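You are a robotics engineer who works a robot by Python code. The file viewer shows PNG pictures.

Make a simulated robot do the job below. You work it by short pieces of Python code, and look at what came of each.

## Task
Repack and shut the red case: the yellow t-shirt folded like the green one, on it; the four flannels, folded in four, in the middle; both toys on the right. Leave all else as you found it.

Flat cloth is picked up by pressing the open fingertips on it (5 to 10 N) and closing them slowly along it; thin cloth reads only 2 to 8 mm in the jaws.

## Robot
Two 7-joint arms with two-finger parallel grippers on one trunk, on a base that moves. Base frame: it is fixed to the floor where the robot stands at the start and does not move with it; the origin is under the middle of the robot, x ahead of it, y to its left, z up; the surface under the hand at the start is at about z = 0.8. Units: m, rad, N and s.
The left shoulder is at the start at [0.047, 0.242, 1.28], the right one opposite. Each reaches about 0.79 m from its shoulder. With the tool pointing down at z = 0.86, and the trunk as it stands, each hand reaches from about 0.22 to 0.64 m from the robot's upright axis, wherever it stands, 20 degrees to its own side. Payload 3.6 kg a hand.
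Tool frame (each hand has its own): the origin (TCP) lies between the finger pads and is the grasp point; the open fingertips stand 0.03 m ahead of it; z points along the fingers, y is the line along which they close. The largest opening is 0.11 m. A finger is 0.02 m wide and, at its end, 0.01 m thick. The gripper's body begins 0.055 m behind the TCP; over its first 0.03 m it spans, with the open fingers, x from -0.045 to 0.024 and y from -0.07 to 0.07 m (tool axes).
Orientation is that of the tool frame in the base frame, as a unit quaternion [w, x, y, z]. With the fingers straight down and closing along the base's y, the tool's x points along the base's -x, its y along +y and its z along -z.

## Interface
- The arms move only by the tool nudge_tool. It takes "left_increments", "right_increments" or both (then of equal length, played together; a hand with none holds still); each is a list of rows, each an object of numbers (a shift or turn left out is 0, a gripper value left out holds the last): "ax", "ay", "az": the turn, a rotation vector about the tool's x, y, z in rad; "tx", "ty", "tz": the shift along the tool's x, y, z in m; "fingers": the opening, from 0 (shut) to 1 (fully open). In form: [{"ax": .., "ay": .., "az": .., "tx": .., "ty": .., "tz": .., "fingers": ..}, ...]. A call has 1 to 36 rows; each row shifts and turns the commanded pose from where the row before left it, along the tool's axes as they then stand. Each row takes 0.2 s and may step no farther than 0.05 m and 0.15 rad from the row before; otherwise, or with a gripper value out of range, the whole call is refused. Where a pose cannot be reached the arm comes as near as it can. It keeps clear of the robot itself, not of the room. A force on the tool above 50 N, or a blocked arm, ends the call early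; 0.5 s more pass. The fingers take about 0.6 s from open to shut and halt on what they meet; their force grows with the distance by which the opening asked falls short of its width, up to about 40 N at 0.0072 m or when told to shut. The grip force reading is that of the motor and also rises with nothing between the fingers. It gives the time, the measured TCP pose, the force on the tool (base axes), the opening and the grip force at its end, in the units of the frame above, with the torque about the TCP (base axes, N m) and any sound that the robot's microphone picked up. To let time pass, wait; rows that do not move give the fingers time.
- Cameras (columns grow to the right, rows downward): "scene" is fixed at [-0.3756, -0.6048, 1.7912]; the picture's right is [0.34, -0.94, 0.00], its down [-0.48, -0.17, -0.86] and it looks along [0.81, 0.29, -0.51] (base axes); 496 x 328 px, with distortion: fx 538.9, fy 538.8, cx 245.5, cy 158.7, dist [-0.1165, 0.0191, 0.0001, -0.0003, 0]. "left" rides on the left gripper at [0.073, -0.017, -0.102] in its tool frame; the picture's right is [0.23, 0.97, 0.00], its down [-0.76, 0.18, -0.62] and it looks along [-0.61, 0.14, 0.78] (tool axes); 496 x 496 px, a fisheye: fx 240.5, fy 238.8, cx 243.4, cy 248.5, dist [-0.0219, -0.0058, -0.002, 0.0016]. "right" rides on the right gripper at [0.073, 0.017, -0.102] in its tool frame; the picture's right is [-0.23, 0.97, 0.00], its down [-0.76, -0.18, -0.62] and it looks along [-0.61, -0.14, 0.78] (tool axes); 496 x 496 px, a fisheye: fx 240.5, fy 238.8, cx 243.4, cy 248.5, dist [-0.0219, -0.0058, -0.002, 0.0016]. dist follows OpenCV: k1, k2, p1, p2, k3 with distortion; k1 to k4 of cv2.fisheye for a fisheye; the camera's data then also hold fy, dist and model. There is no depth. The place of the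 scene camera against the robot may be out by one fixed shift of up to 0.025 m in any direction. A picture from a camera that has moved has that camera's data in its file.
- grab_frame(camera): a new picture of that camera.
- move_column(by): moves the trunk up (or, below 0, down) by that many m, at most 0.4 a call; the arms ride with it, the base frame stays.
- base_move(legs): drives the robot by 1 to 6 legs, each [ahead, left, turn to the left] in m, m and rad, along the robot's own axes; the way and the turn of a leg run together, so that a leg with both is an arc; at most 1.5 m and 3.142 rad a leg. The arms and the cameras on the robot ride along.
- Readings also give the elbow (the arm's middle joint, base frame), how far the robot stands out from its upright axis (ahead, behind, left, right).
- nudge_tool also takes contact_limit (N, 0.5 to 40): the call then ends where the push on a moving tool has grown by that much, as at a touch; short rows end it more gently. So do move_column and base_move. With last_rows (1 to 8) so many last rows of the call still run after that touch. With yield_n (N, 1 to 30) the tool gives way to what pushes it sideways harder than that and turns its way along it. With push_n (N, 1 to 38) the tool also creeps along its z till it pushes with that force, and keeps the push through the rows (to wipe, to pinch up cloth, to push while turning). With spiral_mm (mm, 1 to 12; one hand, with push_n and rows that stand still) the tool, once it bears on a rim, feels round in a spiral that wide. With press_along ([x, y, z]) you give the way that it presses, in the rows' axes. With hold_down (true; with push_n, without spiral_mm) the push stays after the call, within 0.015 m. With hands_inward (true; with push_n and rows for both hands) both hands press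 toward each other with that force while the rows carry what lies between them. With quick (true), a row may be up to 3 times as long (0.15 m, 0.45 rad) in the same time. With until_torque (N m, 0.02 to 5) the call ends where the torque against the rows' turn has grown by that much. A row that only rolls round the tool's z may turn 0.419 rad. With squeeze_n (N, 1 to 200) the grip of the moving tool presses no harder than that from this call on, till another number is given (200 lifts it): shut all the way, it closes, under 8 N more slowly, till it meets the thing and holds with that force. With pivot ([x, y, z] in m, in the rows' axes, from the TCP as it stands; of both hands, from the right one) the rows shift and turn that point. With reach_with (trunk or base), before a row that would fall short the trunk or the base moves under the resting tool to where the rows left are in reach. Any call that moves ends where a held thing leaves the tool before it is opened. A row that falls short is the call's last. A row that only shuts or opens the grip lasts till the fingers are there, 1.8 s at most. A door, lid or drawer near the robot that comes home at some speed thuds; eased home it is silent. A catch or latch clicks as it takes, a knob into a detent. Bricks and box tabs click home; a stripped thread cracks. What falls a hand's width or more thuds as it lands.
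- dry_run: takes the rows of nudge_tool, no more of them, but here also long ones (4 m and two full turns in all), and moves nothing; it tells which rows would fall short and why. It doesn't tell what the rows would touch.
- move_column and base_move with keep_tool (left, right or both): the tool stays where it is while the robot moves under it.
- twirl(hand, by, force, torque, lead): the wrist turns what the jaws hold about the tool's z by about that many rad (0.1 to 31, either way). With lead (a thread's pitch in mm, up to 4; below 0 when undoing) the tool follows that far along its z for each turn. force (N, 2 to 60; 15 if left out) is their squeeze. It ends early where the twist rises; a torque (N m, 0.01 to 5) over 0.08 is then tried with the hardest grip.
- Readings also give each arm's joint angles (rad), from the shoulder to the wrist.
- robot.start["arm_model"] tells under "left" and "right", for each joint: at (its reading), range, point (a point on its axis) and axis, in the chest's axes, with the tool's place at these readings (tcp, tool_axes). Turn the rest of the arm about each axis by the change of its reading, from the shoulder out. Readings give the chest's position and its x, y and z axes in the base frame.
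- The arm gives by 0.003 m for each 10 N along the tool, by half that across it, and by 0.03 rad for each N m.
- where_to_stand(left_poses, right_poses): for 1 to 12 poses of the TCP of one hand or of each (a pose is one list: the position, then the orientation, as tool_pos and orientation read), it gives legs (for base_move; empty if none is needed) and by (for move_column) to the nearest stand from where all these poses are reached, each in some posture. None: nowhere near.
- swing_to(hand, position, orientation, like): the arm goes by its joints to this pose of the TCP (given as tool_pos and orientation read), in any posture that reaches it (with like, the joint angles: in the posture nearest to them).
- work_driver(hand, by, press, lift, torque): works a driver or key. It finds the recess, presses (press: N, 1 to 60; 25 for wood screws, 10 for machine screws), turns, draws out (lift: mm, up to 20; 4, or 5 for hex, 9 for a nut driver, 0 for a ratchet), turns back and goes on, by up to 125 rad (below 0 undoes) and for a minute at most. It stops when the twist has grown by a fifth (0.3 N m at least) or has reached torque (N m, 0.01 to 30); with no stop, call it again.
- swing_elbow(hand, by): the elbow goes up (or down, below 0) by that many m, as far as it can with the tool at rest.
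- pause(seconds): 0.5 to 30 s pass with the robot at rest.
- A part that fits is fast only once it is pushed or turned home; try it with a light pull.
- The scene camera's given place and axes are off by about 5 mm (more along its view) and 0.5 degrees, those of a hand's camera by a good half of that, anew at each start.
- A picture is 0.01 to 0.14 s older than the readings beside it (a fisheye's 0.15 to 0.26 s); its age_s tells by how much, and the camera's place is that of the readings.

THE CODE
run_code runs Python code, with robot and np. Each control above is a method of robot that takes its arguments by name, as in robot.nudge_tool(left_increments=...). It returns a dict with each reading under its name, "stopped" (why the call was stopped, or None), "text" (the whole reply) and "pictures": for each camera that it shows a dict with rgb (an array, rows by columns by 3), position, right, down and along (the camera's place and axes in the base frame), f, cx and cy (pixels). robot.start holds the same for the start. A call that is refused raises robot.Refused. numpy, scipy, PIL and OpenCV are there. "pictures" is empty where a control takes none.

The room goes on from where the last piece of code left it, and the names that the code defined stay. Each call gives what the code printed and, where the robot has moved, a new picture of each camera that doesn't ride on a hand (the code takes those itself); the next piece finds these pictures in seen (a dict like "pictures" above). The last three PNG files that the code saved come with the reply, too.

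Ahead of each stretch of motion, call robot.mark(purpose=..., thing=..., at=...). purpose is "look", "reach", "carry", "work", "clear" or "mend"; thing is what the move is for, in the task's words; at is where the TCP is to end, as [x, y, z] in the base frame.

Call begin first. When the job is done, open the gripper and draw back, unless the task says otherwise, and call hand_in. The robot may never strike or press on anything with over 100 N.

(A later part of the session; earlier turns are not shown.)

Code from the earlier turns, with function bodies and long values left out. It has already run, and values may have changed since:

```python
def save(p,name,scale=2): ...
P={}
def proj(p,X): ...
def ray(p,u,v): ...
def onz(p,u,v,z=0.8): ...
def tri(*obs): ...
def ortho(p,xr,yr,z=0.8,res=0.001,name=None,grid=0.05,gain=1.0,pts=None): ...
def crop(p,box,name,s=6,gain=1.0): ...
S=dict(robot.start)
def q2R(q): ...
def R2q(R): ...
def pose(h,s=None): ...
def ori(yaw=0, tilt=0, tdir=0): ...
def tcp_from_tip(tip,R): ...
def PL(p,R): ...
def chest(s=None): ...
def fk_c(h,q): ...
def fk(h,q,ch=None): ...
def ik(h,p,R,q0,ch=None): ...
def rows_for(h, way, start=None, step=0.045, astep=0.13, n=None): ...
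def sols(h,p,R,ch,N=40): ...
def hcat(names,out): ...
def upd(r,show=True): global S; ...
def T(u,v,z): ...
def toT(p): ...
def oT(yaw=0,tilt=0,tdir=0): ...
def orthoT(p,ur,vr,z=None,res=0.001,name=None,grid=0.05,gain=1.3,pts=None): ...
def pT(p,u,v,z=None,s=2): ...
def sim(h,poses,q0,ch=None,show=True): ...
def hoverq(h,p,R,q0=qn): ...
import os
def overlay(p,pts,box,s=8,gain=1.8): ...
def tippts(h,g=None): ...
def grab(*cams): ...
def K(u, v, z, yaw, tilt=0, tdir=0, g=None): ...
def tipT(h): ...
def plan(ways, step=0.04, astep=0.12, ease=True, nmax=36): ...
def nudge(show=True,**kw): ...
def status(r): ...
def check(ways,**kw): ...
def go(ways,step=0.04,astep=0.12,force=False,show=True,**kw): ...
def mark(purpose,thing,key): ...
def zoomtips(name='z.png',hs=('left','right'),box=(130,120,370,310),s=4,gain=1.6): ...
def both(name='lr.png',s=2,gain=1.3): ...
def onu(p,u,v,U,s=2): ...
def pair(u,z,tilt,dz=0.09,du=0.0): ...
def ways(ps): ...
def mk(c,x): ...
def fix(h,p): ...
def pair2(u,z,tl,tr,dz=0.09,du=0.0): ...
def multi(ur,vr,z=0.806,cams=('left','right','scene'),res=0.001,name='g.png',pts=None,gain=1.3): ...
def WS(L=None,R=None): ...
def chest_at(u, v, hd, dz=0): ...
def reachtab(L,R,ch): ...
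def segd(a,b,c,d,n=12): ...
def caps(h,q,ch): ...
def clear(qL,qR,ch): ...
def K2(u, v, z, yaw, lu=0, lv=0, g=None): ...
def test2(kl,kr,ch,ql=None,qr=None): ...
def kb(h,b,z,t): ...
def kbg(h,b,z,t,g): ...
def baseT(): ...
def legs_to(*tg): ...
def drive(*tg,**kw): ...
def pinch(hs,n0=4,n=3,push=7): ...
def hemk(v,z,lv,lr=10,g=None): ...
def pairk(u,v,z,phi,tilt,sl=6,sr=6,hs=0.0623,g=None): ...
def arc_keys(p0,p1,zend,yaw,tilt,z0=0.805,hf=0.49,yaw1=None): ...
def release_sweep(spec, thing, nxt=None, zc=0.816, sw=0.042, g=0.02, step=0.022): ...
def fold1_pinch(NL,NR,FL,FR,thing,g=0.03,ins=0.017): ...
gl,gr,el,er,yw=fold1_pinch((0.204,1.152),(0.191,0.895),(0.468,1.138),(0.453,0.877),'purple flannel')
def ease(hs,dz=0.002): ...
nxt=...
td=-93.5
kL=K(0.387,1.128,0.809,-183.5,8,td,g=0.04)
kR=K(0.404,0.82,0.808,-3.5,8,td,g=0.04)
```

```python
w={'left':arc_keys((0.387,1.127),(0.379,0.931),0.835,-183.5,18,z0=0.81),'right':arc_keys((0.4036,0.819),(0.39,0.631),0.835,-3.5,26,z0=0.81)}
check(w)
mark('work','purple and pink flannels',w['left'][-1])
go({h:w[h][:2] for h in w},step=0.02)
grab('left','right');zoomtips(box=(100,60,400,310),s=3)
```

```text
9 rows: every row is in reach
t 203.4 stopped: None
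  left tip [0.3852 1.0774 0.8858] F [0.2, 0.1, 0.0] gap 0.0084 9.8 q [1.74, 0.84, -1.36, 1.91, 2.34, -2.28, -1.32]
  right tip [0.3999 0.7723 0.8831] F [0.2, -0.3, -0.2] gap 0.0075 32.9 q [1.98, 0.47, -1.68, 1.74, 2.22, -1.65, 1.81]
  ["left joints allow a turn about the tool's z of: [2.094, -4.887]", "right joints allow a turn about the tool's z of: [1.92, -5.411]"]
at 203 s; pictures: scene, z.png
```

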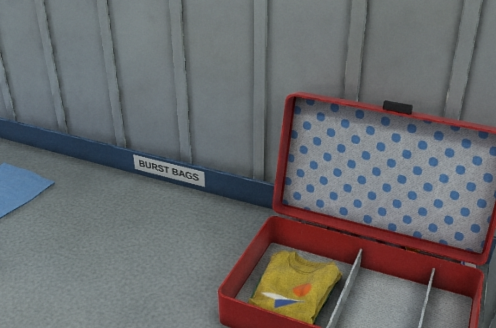

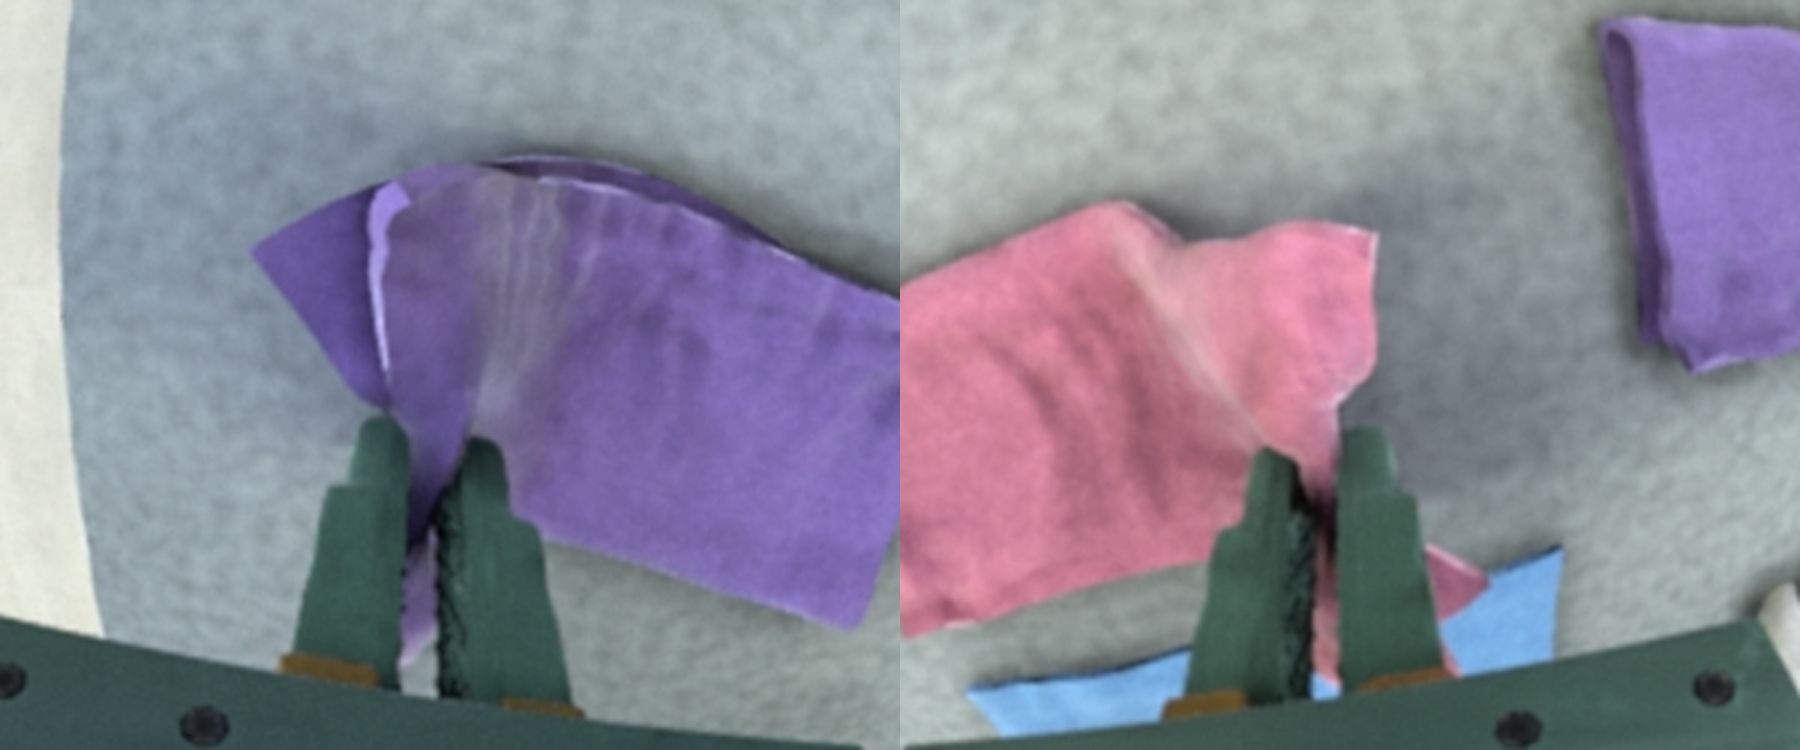

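```python
go({h:w[h][2:] for h in w},step=0.02)
grab('left','right');zoomtips(box=(100,60,400,310),s=3);multi((0.27,0.52),(0.52,1.12),z=0.812,cams=('left','right'),res=0.0006)
```

```text
t 206.1 stopped: None
  left tip [0.3785 0.9312 0.8362] F [0.5, -0.5, 0.4] gap 0.0081 8.4 q [1.79, 0.3, -1.61, 1.7, 2.3, -2.3, -0.97]
  right tip [0.3896 0.6305 0.8349] F [0.3, -0.3, -0.1] gap 0.0072 31.3 q [1.68, 1.05, -1.52, 1.9, 2.15, -1.38, 1.24]
  ["left joints allow a turn about the tool's z of: [2.443, -4.712]", "right joints allow a turn about the tool's z of: [2.269, -4.887]"]
at 206 s; pictures: scene, z.png
```

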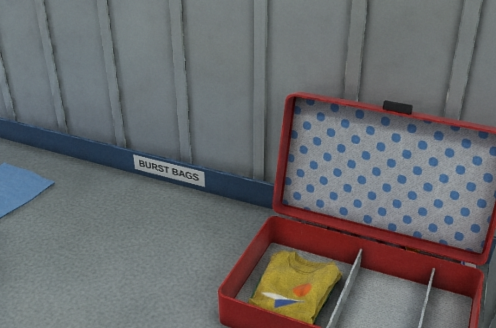

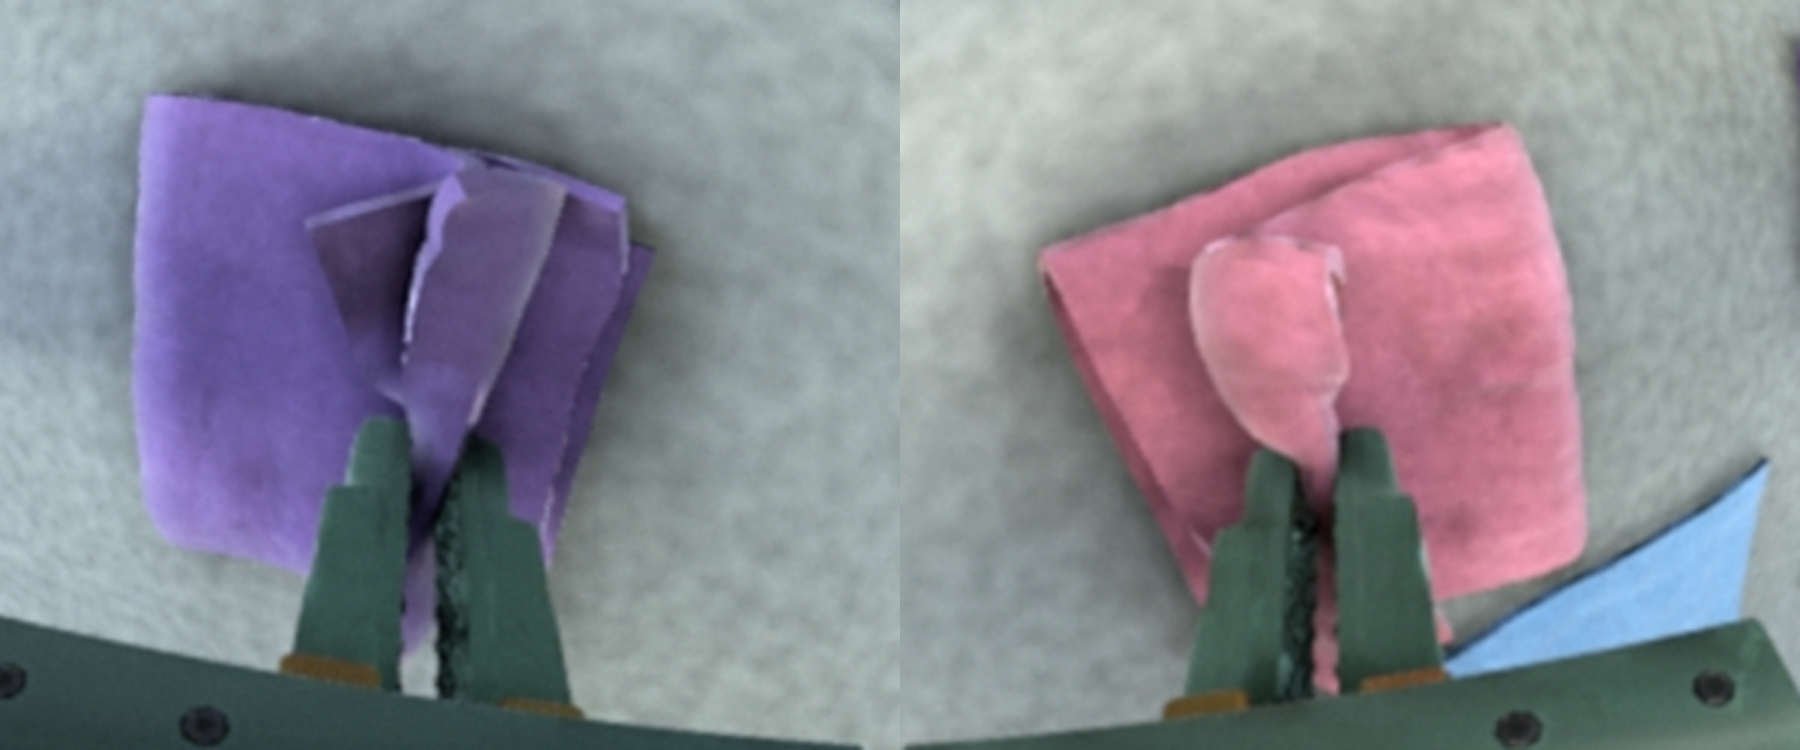

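```python
orthoT(P['left'],(0.27,0.52),(0.85,1.10),z=0.81,res=0.0004,name='a.png');orthoT(P['right'],(0.27,0.52),(0.54,0.79),z=0.81,res=0.0004,name='b.png');hcat(['a.png','b.png'],'h.png');os.remove('a.png');os.remove('b.png')
```

```text
at 206 s; pictures: h.png
```

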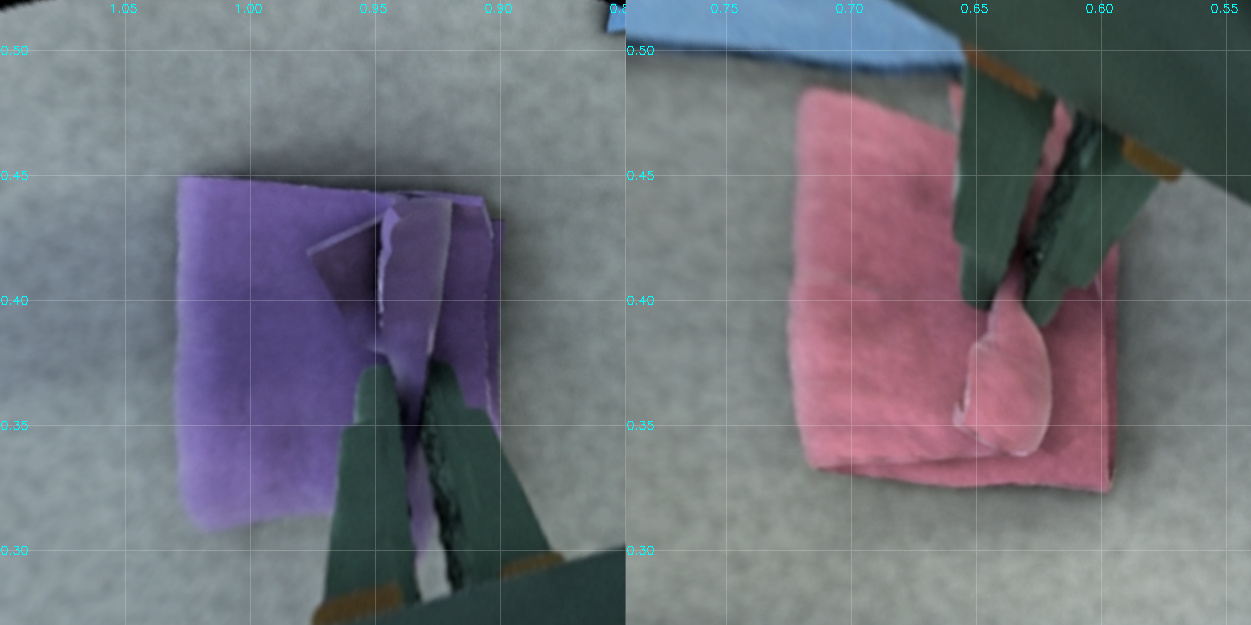

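```python
nxt={'left':[K(0.38,0.96,0.91,-183.5,5,td,g=0.05)],'right':[K(0.39,0.655,0.91,-3.5,5,td,g=0.05)]}
release_sweep({'left':(0.378,0.932,-183.5,18,td),'right':(0.387,0.631,-3.5,26,td)},'purple and pink flannels',nxt,zc=0.823,sw=0.05,g=0.026)
grab('left','right');zoomtips(box=(100,60,400,310),s=3)
def duo(urL,vrL,urR,vrR,z=0.815,res=0.0004,name='h.png'):
    orthoT(P['left'],urL,vrL,z=z,res=res,name='_a.png');orthoT(P['right'],urR,vrR,z=z,res=res,name='_b.png');hcat(['_a.png','_b.png'],name);os.remove('_a.png');os.remove('_b.png')
duo((0.27,0.52),(0.85,1.10),(0.27,0.52),(0.54,0.79))
```

```text
t 210.3 stopped: None
  left tip [0.3801 0.9603 0.9095] F [-0.1, 0.3, 0.5] gap 0.051 0.0 q [1.73, 0.61, -1.27, 1.86, 2.35, -2.17, -1.2]
  right tip [0.3899 0.6557 0.9106] F [0.1, 0.0, 0.1] gap 0.0507 0.1 q [2.09, 0.66, -1.73, 1.84, 2.37, -1.96, 1.86]
  ["left joints allow a turn about the tool's z of: [2.269, -5.061]", "right joints allow a turn about the tool's z of: [1.745, -5.411]"]
at 210 s; pictures: scene, z.png, h.png
```

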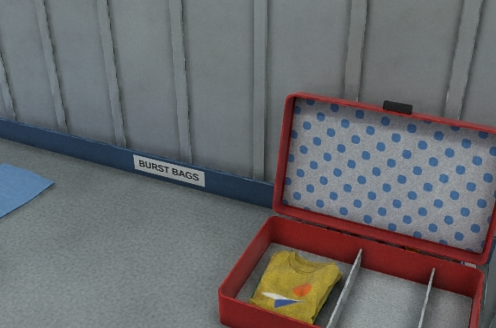

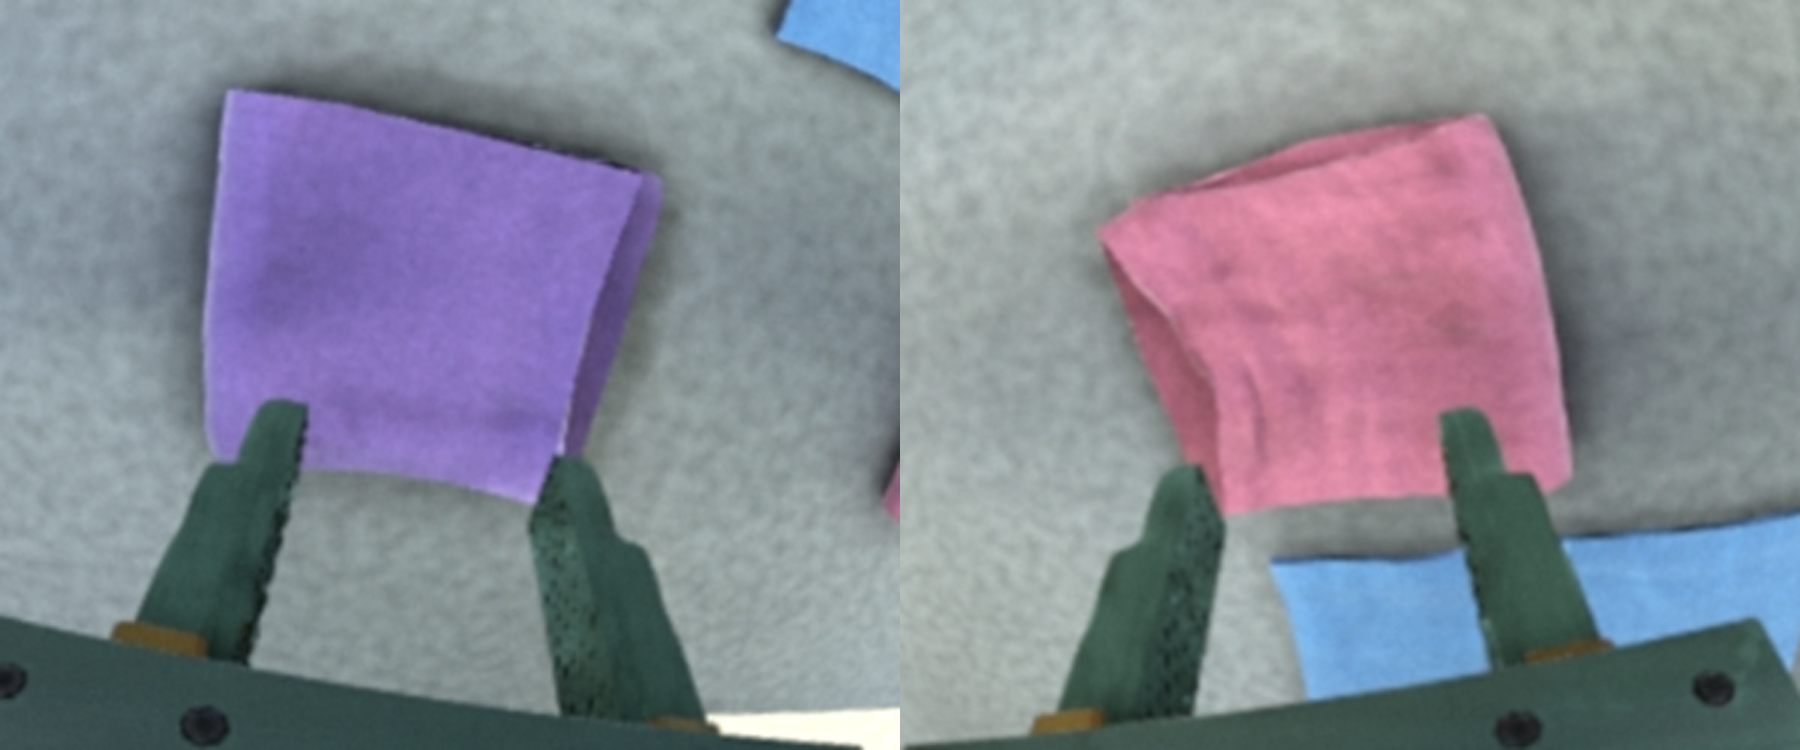

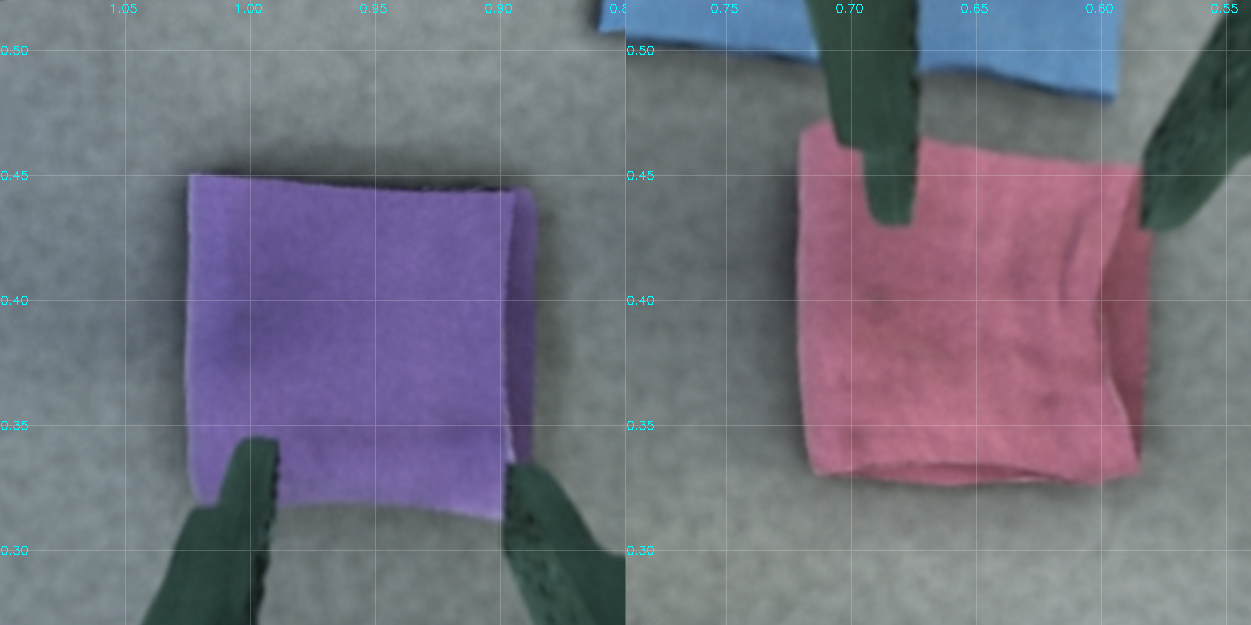

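```python
td=-91.5
kL=K(0.385,1.006,0.815,-181.5,20,td,g=0.05);kR=K(0.398,0.702,0.815,-1.5,20,td,g=0.05)
mark('reach','purple and pink flannels',kL)
go({'left':[K(0.385,1.012,0.85,-181.5,18,td,g=0.05),kL],'right':[K(0.398,0.708,0.85,-1.5,18,td,g=0.05),kR]},step=0.025)
grab('left','right');zoomtips('z0.png')
```

```text
t 212.0 stopped: None
  left tip [0.3845 1.0061 0.8159] F [-0.2, 1.1, 0.6] gap 0.051 0.1 q [1.26, 0.83, -1.0, 1.89, 2.05, -1.85, -1.64]
  right tip [0.3978 0.702  0.8145] F [0.1, 0.1, 0.1] gap 0.0507 0.0 q [1.96, 0.32, -1.91, 1.65, 2.23, -1.96, 1.97]
  ["left joints allow a turn about the tool's z of: [1.745, -4.887]", "right joints allow a turn about the tool's z of: [1.396, -5.411]"]
at 212 s; pictures: scene, z0.png
```

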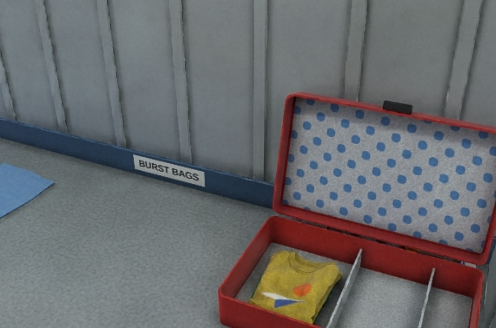

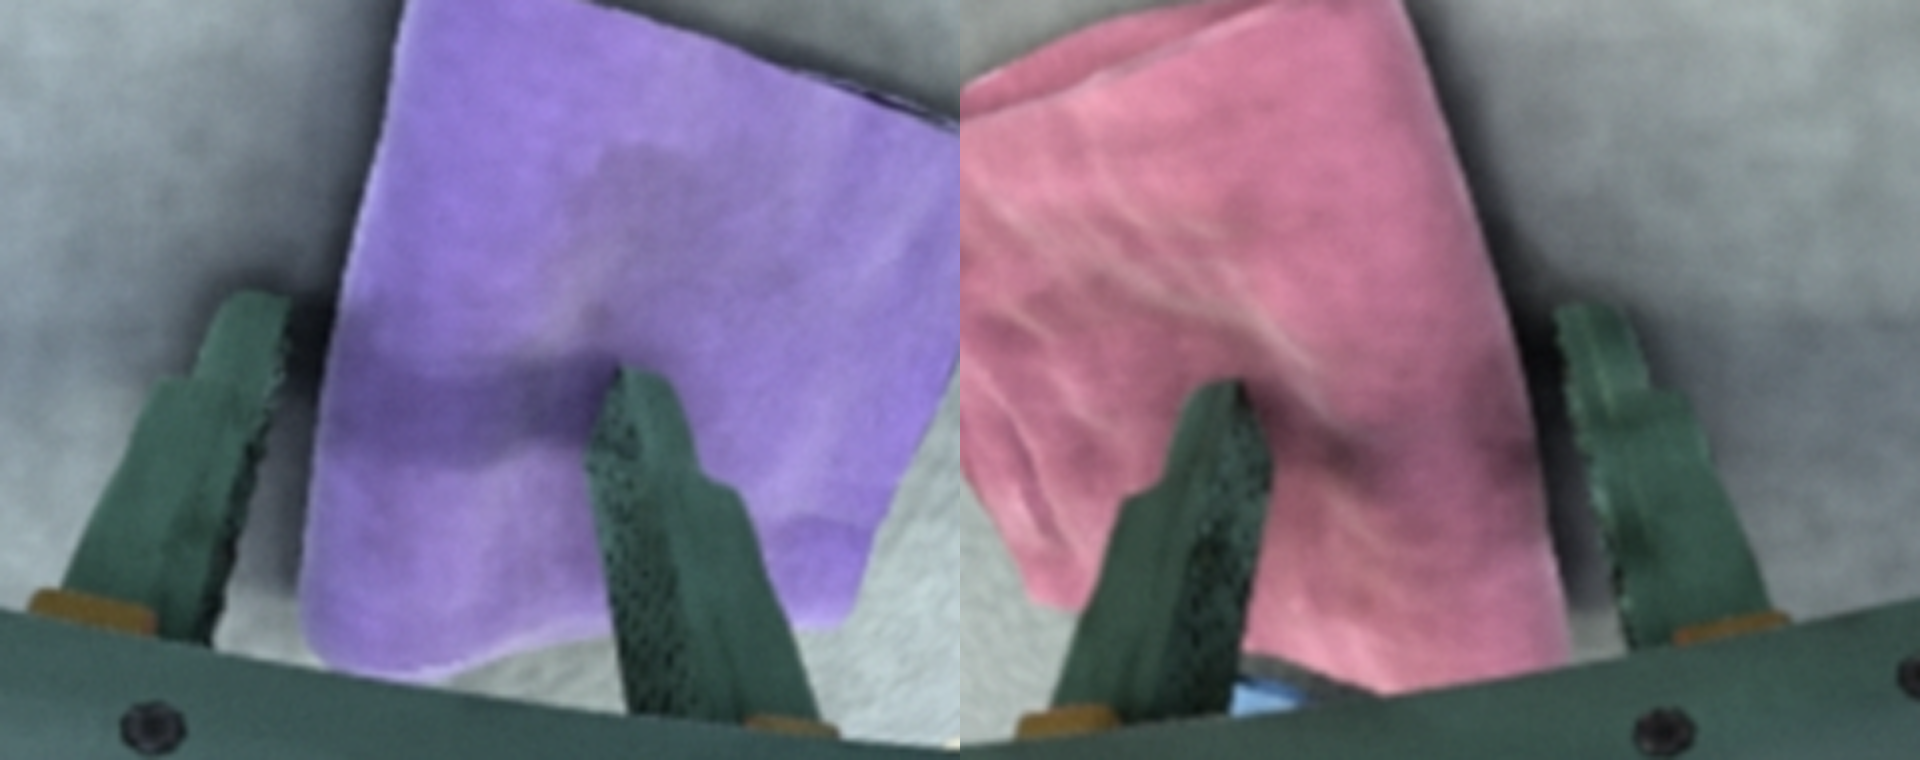

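```python
robot.mark(purpose='work',thing='purple and pink flannels',at=S['left_tool_pos'])
r=pinch(['left','right'],n0=3,n=5,push=5)
grab('left','right');zoomtips()
```

```text
t 215.5 stopped: None
  left tip [0.3839 1.0043 0.8144] F [-0.2, 0.6, 7.3] gap 0.009 36.5 q [1.26, 0.83, -1.0, 1.89, 2.04, -1.84, -1.65]
  right tip [0.398  0.6998 0.8142] F [-0.8, -1.3, 7.8] gap 0.0093 38.4 q [1.96, 0.32, -1.92, 1.65, 2.22, -1.96, 1.97]
  ["left joints allow a turn about the tool's z of: [1.745, -4.887]", "right joints allow a turn about the tool's z of: [1.396, -5.411]"]
at 216 s; pictures: scene, z.png
```

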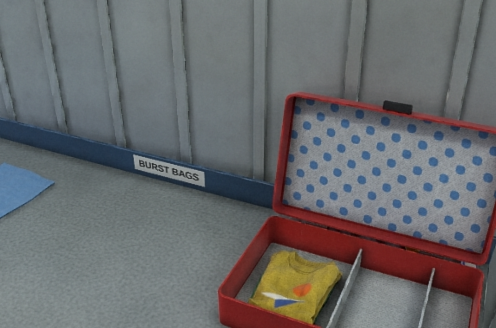

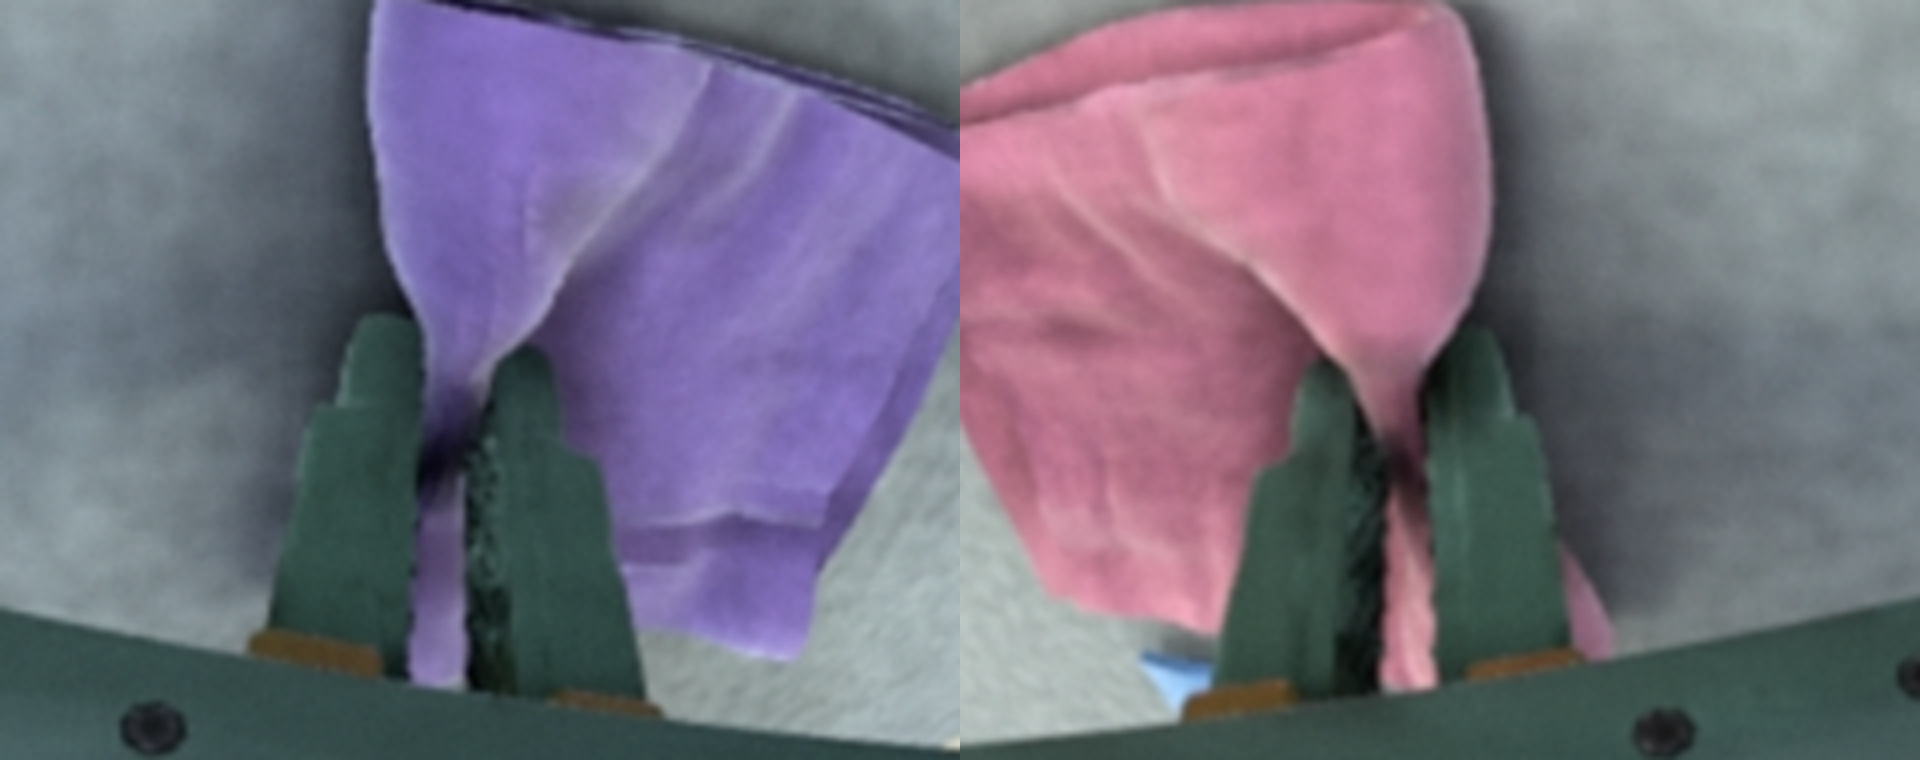

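```python
mark('carry','purple and pink flannels',K(0.675,-0.52,0.825,0,20,-90))
go({'left':[K(0.385,0.99,0.87,-181,26,-90),K(0.40,0.96,1.02,-180,38,-90)],'right':[K(0.40,0.685,0.87,-1,24,-90),K(0.44,0.665,1.02,0,28,-90)]},step=0.025)
grab('left','right');both()
```

```text
t 218.0 stopped: None
  left tip [0.4005 0.9585 1.017 ] F [-0.7, 1.4, 0.4] gap 0.0084 34.8 q [1.63, 0.76, -0.9, 1.77, 2.5, -1.9, -1.49]
  right tip [0.4401 0.6645 1.0167] F [0.0, 0.0, -0.1] gap 0.009 37.3 q [2.41, 0.26, -2.0, 1.39, 2.76, -2.34, 1.83]
  ["left joints allow a turn about the tool's z of: [2.269, -5.061]", "right joints allow a turn about the tool's z of: [1.571, -5.061]"]
at 220 s; pictures: scene, lr.png
```

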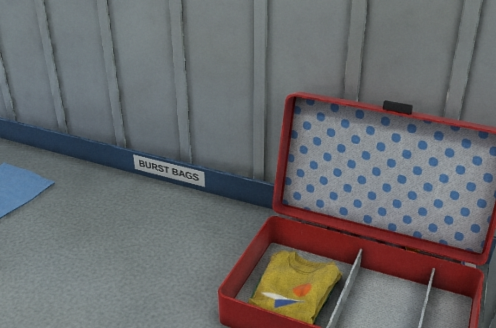

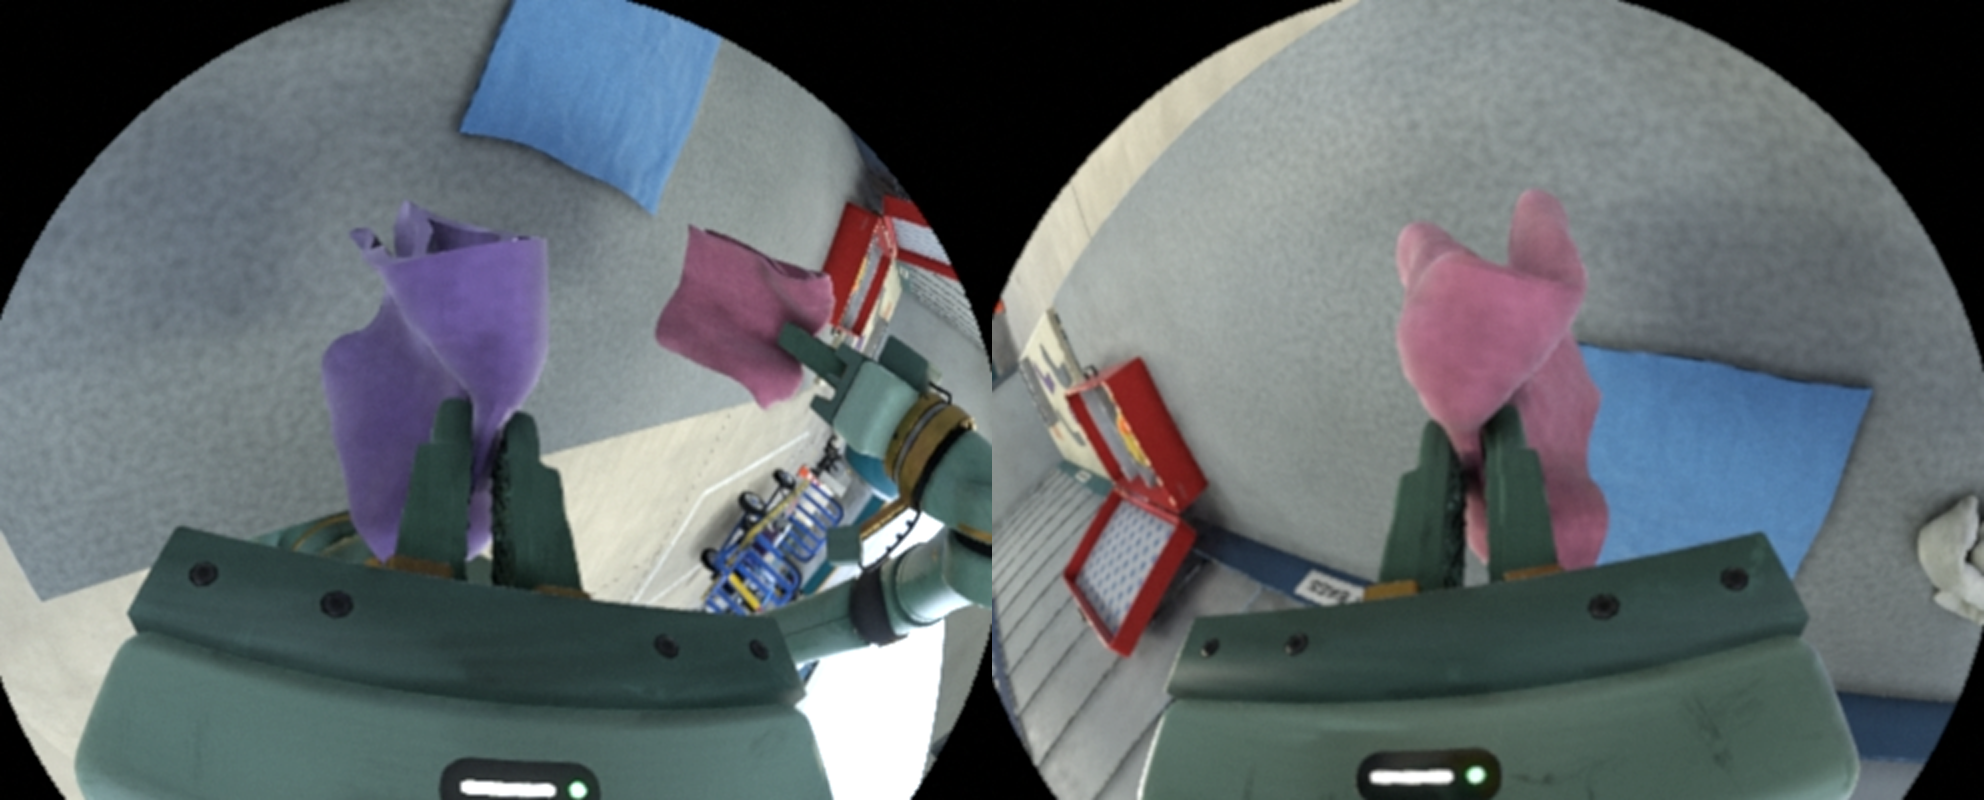

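```python
X,r_=tri((P['left'],657/2,328/2),(P['right'],(1535-992)/2,195/2));print(toT(X),r_)
def onv(p,u,v,V,s=2):
    d=toT(ray(p,u/s,v/s));o=toT(p['position']);return o+d*(V-o[1])/d[1]
for px in [(690,227),(657,328),(832,275),(766,407)]: print(px,onv(P['left'],*px,0.665).round(3),onv(P['left'],*px,0.69).round(3))
print(WS([K(0.52,-0.63,0.93,-180,35,-90),K(0.52,-0.52,0.825,-180,20,-90)],[K2(0.675,-0.63,0.93,0,12,-25),K2(0.675,-0.52,0.825,0,12,-20)]))
for vb,hd in [(-0.33,0),(-0.40,0),(-0.36,-8)]:
    ch=chest_at(-0.05,vb,hd);print(vb,hd)
    for kl,kr in [(K(0.52,-0.63,0.93,-180,35,-90),K2(0.675,-0.63,0.93,0,14,-22)),(K(0.52,-0.52,0.825,-180,20,-90),K2(0.675,-0.52,0.825,0,12,-18))]:
        ql,qr,t=test2(kl,kr,ch,S['left_joint angles'],S['right_joint angles']);print('  ',t,ql.round(2),qr.round(2))
```

```text
[0.37808049 0.64687833 0.88645811] [np.float64(0.003547303786170073), np.float64(0.003547303786170083)]
(690, 227) [0.487 0.665 0.894] [0.487 0.69  0.908]
(657, 328) [0.386 0.665 0.898] [0.392 0.69  0.912]
(832, 275) [0.503 0.665 1.026] [0.501 0.69  1.031]
(766, 407) [0.378 0.665 1.021] [0.384 0.69  1.027]
legs: [[0.15, -1.2, 0.0]]; by: 0.1
-0.33 0
   errs 0.028 0.000 elbows 0.67 0.90 q7 -1.8 1.1 clear 0.008 [ 1.9  -0.4  -1.57  0.67  2.27 -1.21 -1.81] [ 2.11  0.35 -2.01  0.9   2.07 -1.75  1.06]
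   errs 0.000 0.000 elbows 0.75 0.72 q7 -1.7 1.1 clear -0.040 [ 1.64 -0.31 -1.33  0.75  1.88 -1.59 -1.66] [ 1.93  0.09 -2.09  0.72  2.11 -1.58  1.1 ]
-0.4 0
   errs 0.000 0.000 elbows 0.83 0.83 q7 -1.7 1.2 clear -0.015 [ 1.73 -0.28 -1.2   0.83  1.96 -1.5  -1.67] [ 2.1   0.2  -2.01  0.83  2.14 -1.79  1.15]
   errs 0.000 0.000 elbows 1.12 0.37 q7 -1.5 1.0 clear -0.040 [ 1.57 -0.05 -1.28  1.12  1.86 -1.68 -1.54] [ 1.86 -0.18 -2.19  0.37  2.28 -1.63  1.04]
-0.36 -8
   errs 0.000 0.001 elbows 0.94 0.26 q7 -1.5 0.8 clear -0.031 [ 1.72 -0.16 -1.19  0.94  1.9  -1.49 -1.55] [ 2.   -0.15 -2.18  0.26  2.33 -1.72  0.78]
   errs 0.000 0.020 elbows 1.22 0.20 q7 -1.4 0.9 clear -0.049 [ 1.55  0.07 -1.26  1.22  1.83 -1.69 -1.42] [ 1.8  -0.32 -1.98  0.2   2.06 -1.62  0.9 ]
at 220 s; pictures: scene
```

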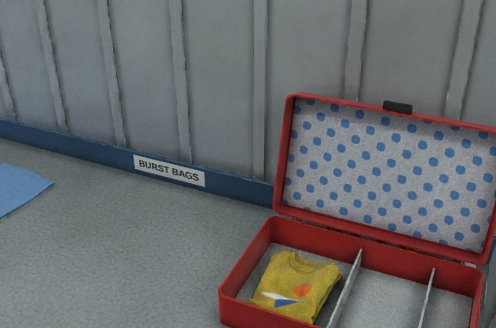

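```python
go({'left':[K(0.41,0.99,1.065,-180,35,-90)],'right':[K(0.47,0.665,1.065,90,30,0)]},step=0.03,astep=0.12,show=False)
drive((-0.055,-0.385,0))
grab('left','right','scene');both()
```

```text
t 230.5 stopped: None
  left tip [ 0.4746 -0.2142  1.0651] F [-0.6, 1.3, 0.3] gap 0.0084 33.9 q [1.79, 0.78, -0.94, 1.64, 2.66, -2.05, -1.45]
  right tip [ 0.5332 -0.5401  1.065 ] F [0.0, 0.0, -0.7] gap 0.0087 36.3 q [1.88, 0.59, -1.02, 1.82, 2.19, -2.47, 0.44]
  base [-0.052 -0.368 -0.057]
at 232 s; pictures: scene, lr.png
```

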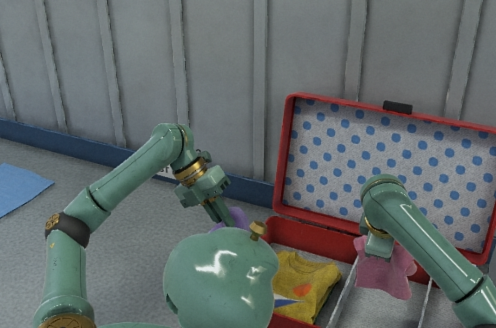

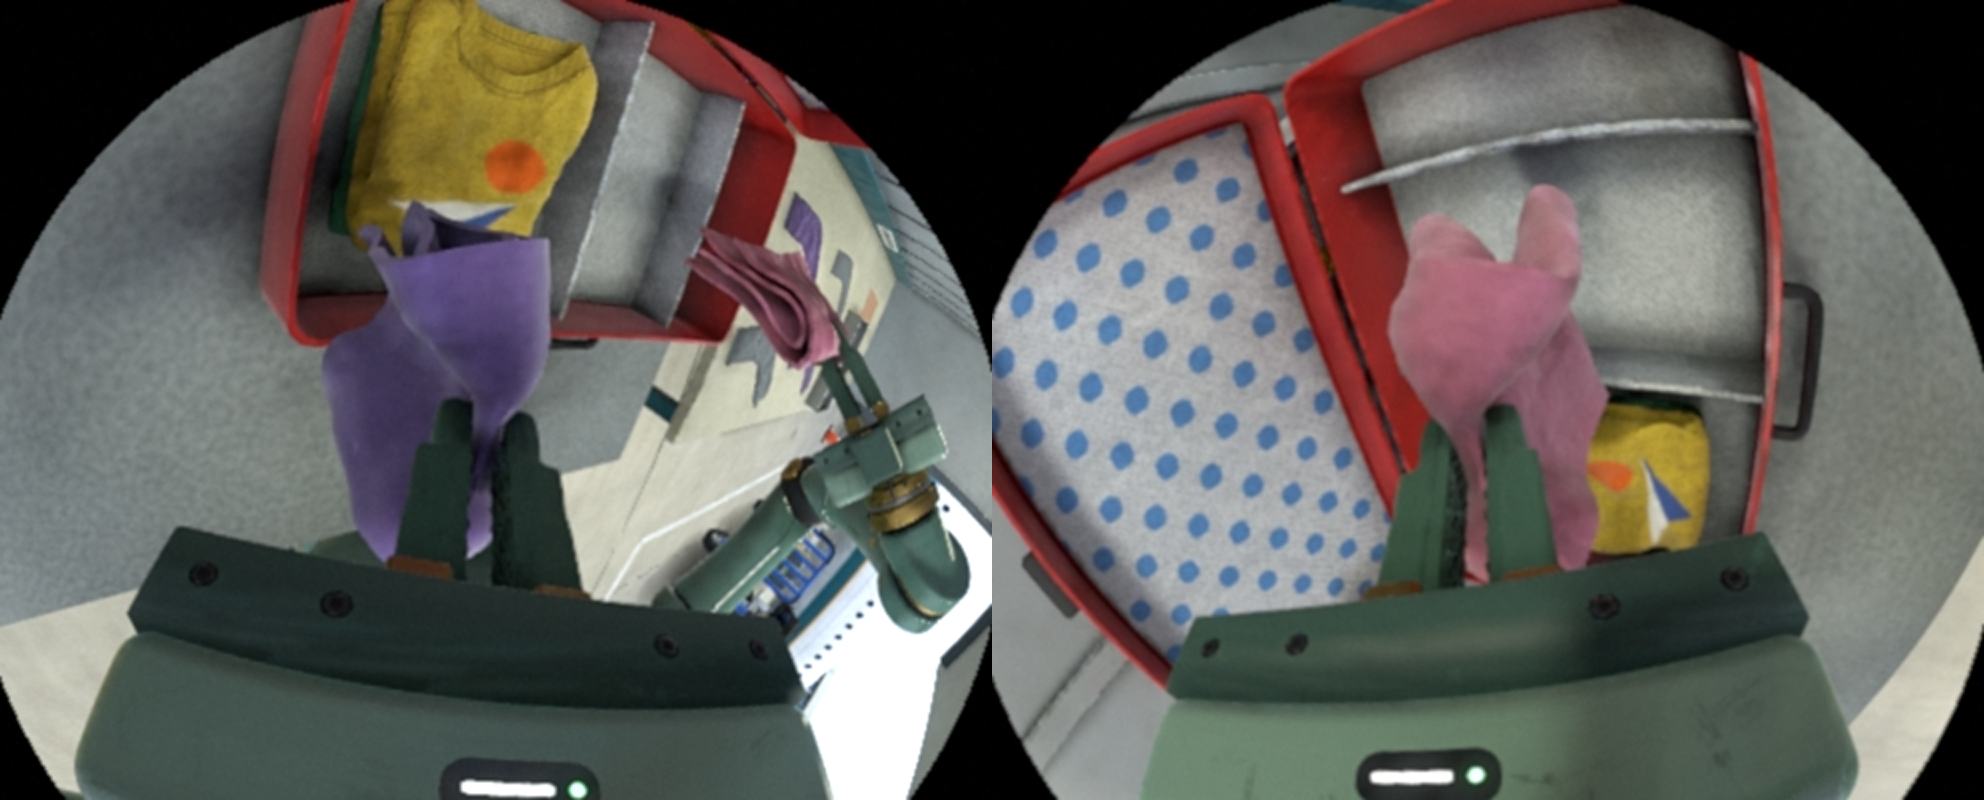

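```python
vm=-0.552
ks=[K(0.63,vm,1.01,90,33),K(0.695,vm,0.962,90,36),K(0.732,vm,0.928,90,38),K(0.70,vm,0.912,90,36),K(0.665,vm,0.88,90,31),K(0.643,vm,0.85,90,26),K(0.636,vm,0.828,90,23)]
mark('carry','pink flannel',ks[-1])
go({'right':ks},step=0.018)
grab('left','right','scene');both();multi((0.42,0.82),(-0.78,-0.42),z=0.82,res=0.0007)
```

```text
t 237.3 stopped: None
  left tip [ 0.4745 -0.2139  1.0652] F [-0.8, 1.4, 0.1] gap 0.0084 35.0 q [1.79, 0.78, -0.94, 1.64, 2.66, -2.05, -1.45]
  right tip [ 0.6362 -0.5517  0.8283] F [0.1, 0.1, 0.0] gap 0.0087 35.7 q [1.31, 0.39, -0.83, 1.39, 1.35, -1.97, -0.28]
  ["right joints allow a turn about the tool's z of: [4.014, -2.618]"]
at 237 s; pictures: scene, lr.png, g.png
```

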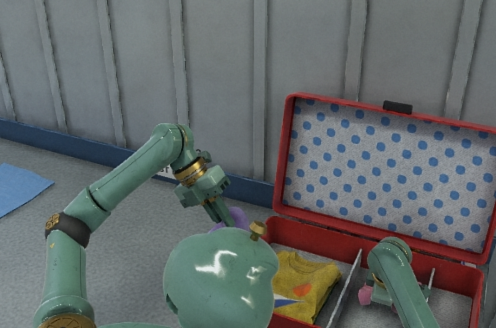

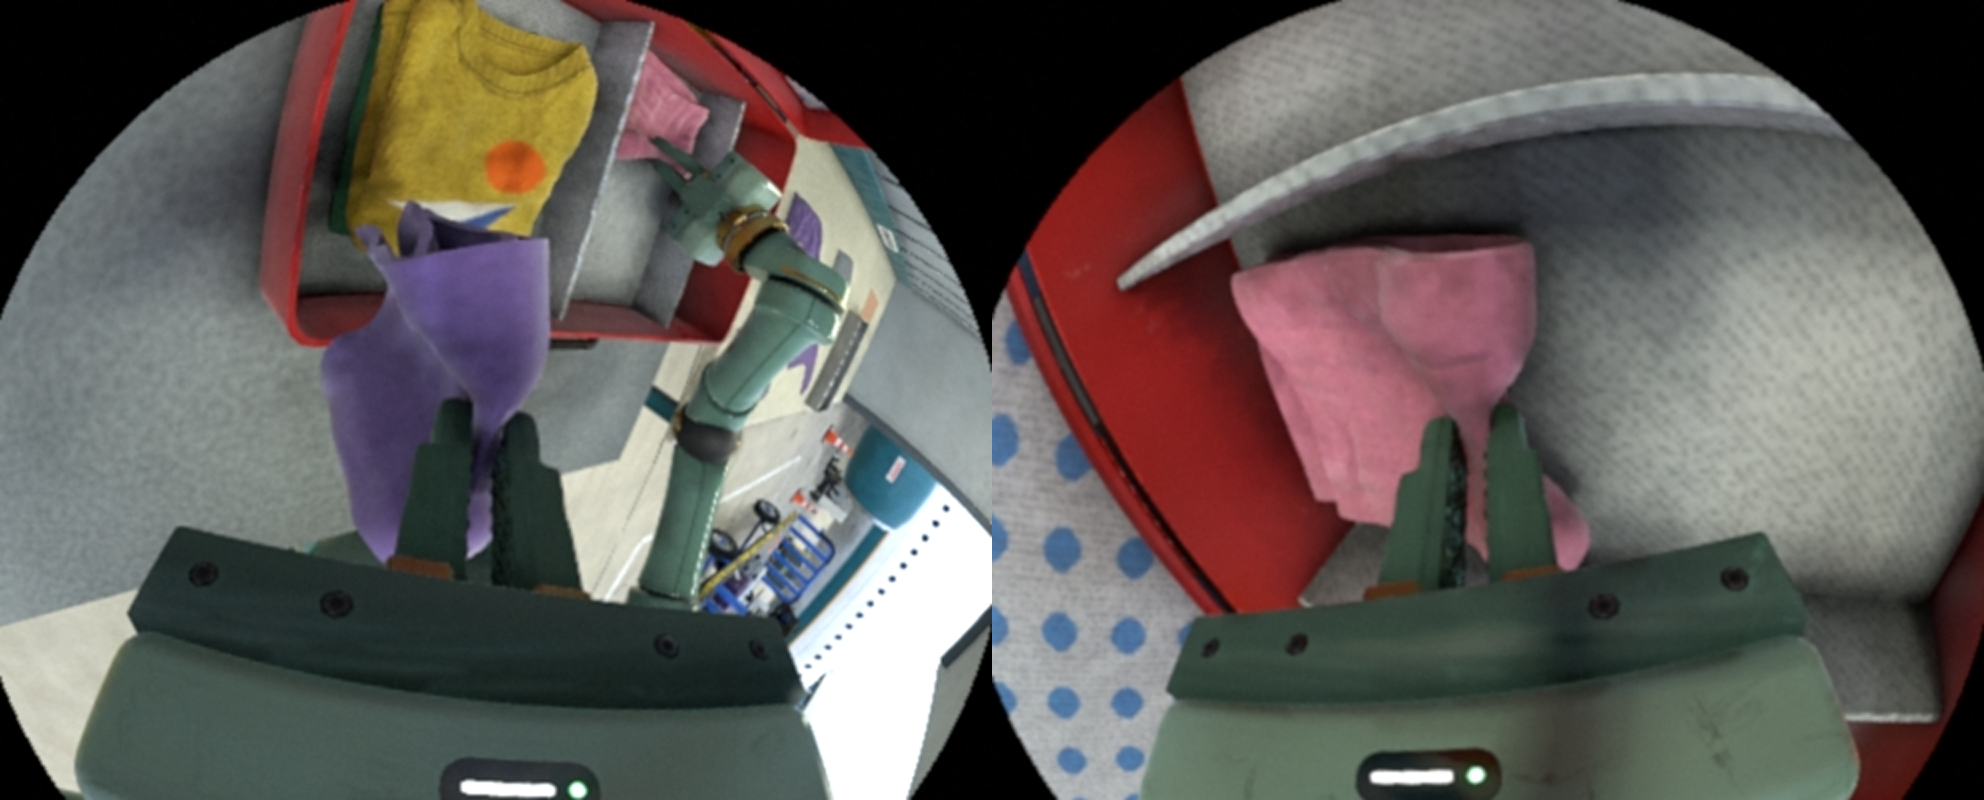

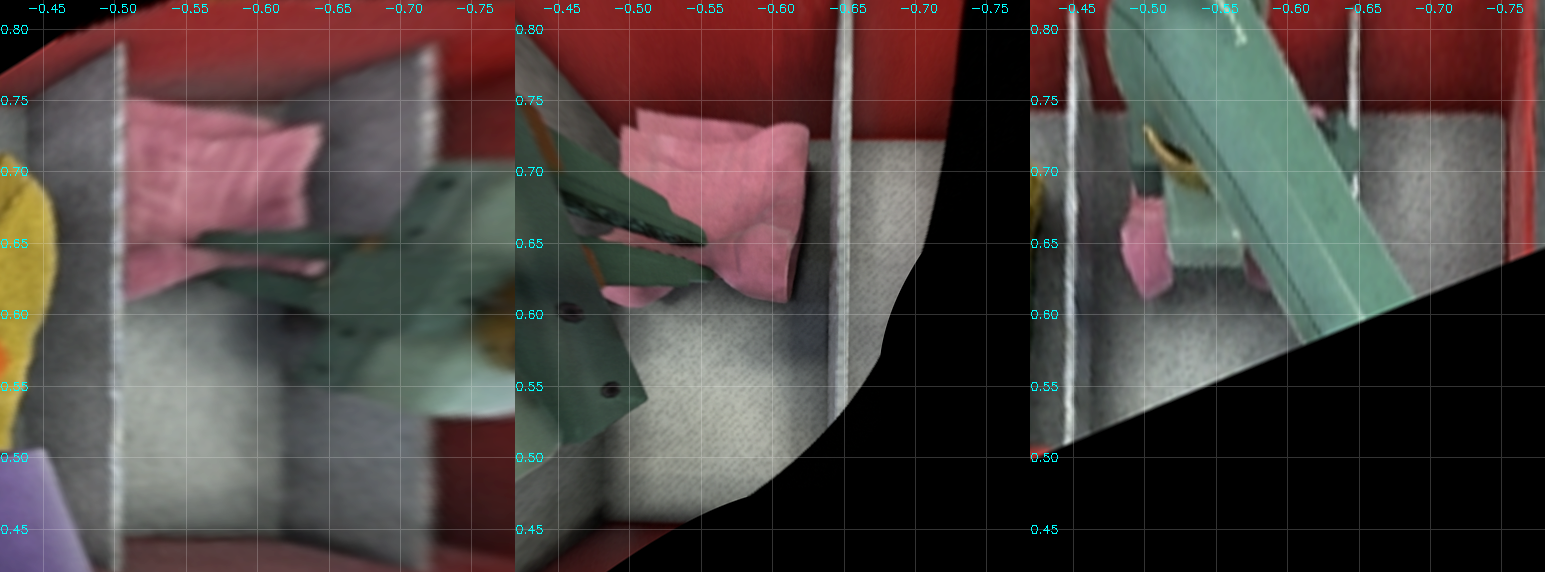

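```python
go({'right':[K(0.63,vm,0.822,90,22)]},step=0.012,show=False)
mark('clear','pink flannel',K(0.45,-0.80,1.0,90))
nudge(right_increments=[{'fingers':0.3}],show=False)
go({'right':[K(0.608,vm,0.832,90,20,g=0.035),K(0.585,vm,0.88,90,16,g=0.035),K(0.56,vm-0.02,0.96,90,8,g=0.035)]},step=0.025)
grab('left','right','scene');both();multi((0.42,0.82),(-0.78,-0.42),z=0.82,res=0.0007)
```

```text
t 240.6 stopped: None
  left tip [ 0.4745 -0.2138  1.065 ] F [-0.8, 1.2, 0.3] gap 0.0084 34.1 q [1.79, 0.78, -0.94, 1.64, 2.66, -2.05, -1.45]
  right tip [ 0.5607 -0.5725  0.9606] F [0.2, 0.1, -0.2] gap 0.0357 0.2 q [1.72, 0.54, -1.04, 1.45, 2.28, -2.5, 0.22]
  ["right joints allow a turn about the tool's z of: [3.665, -3.491]"]
at 241 s; pictures: scene, lr.png, g.png
```

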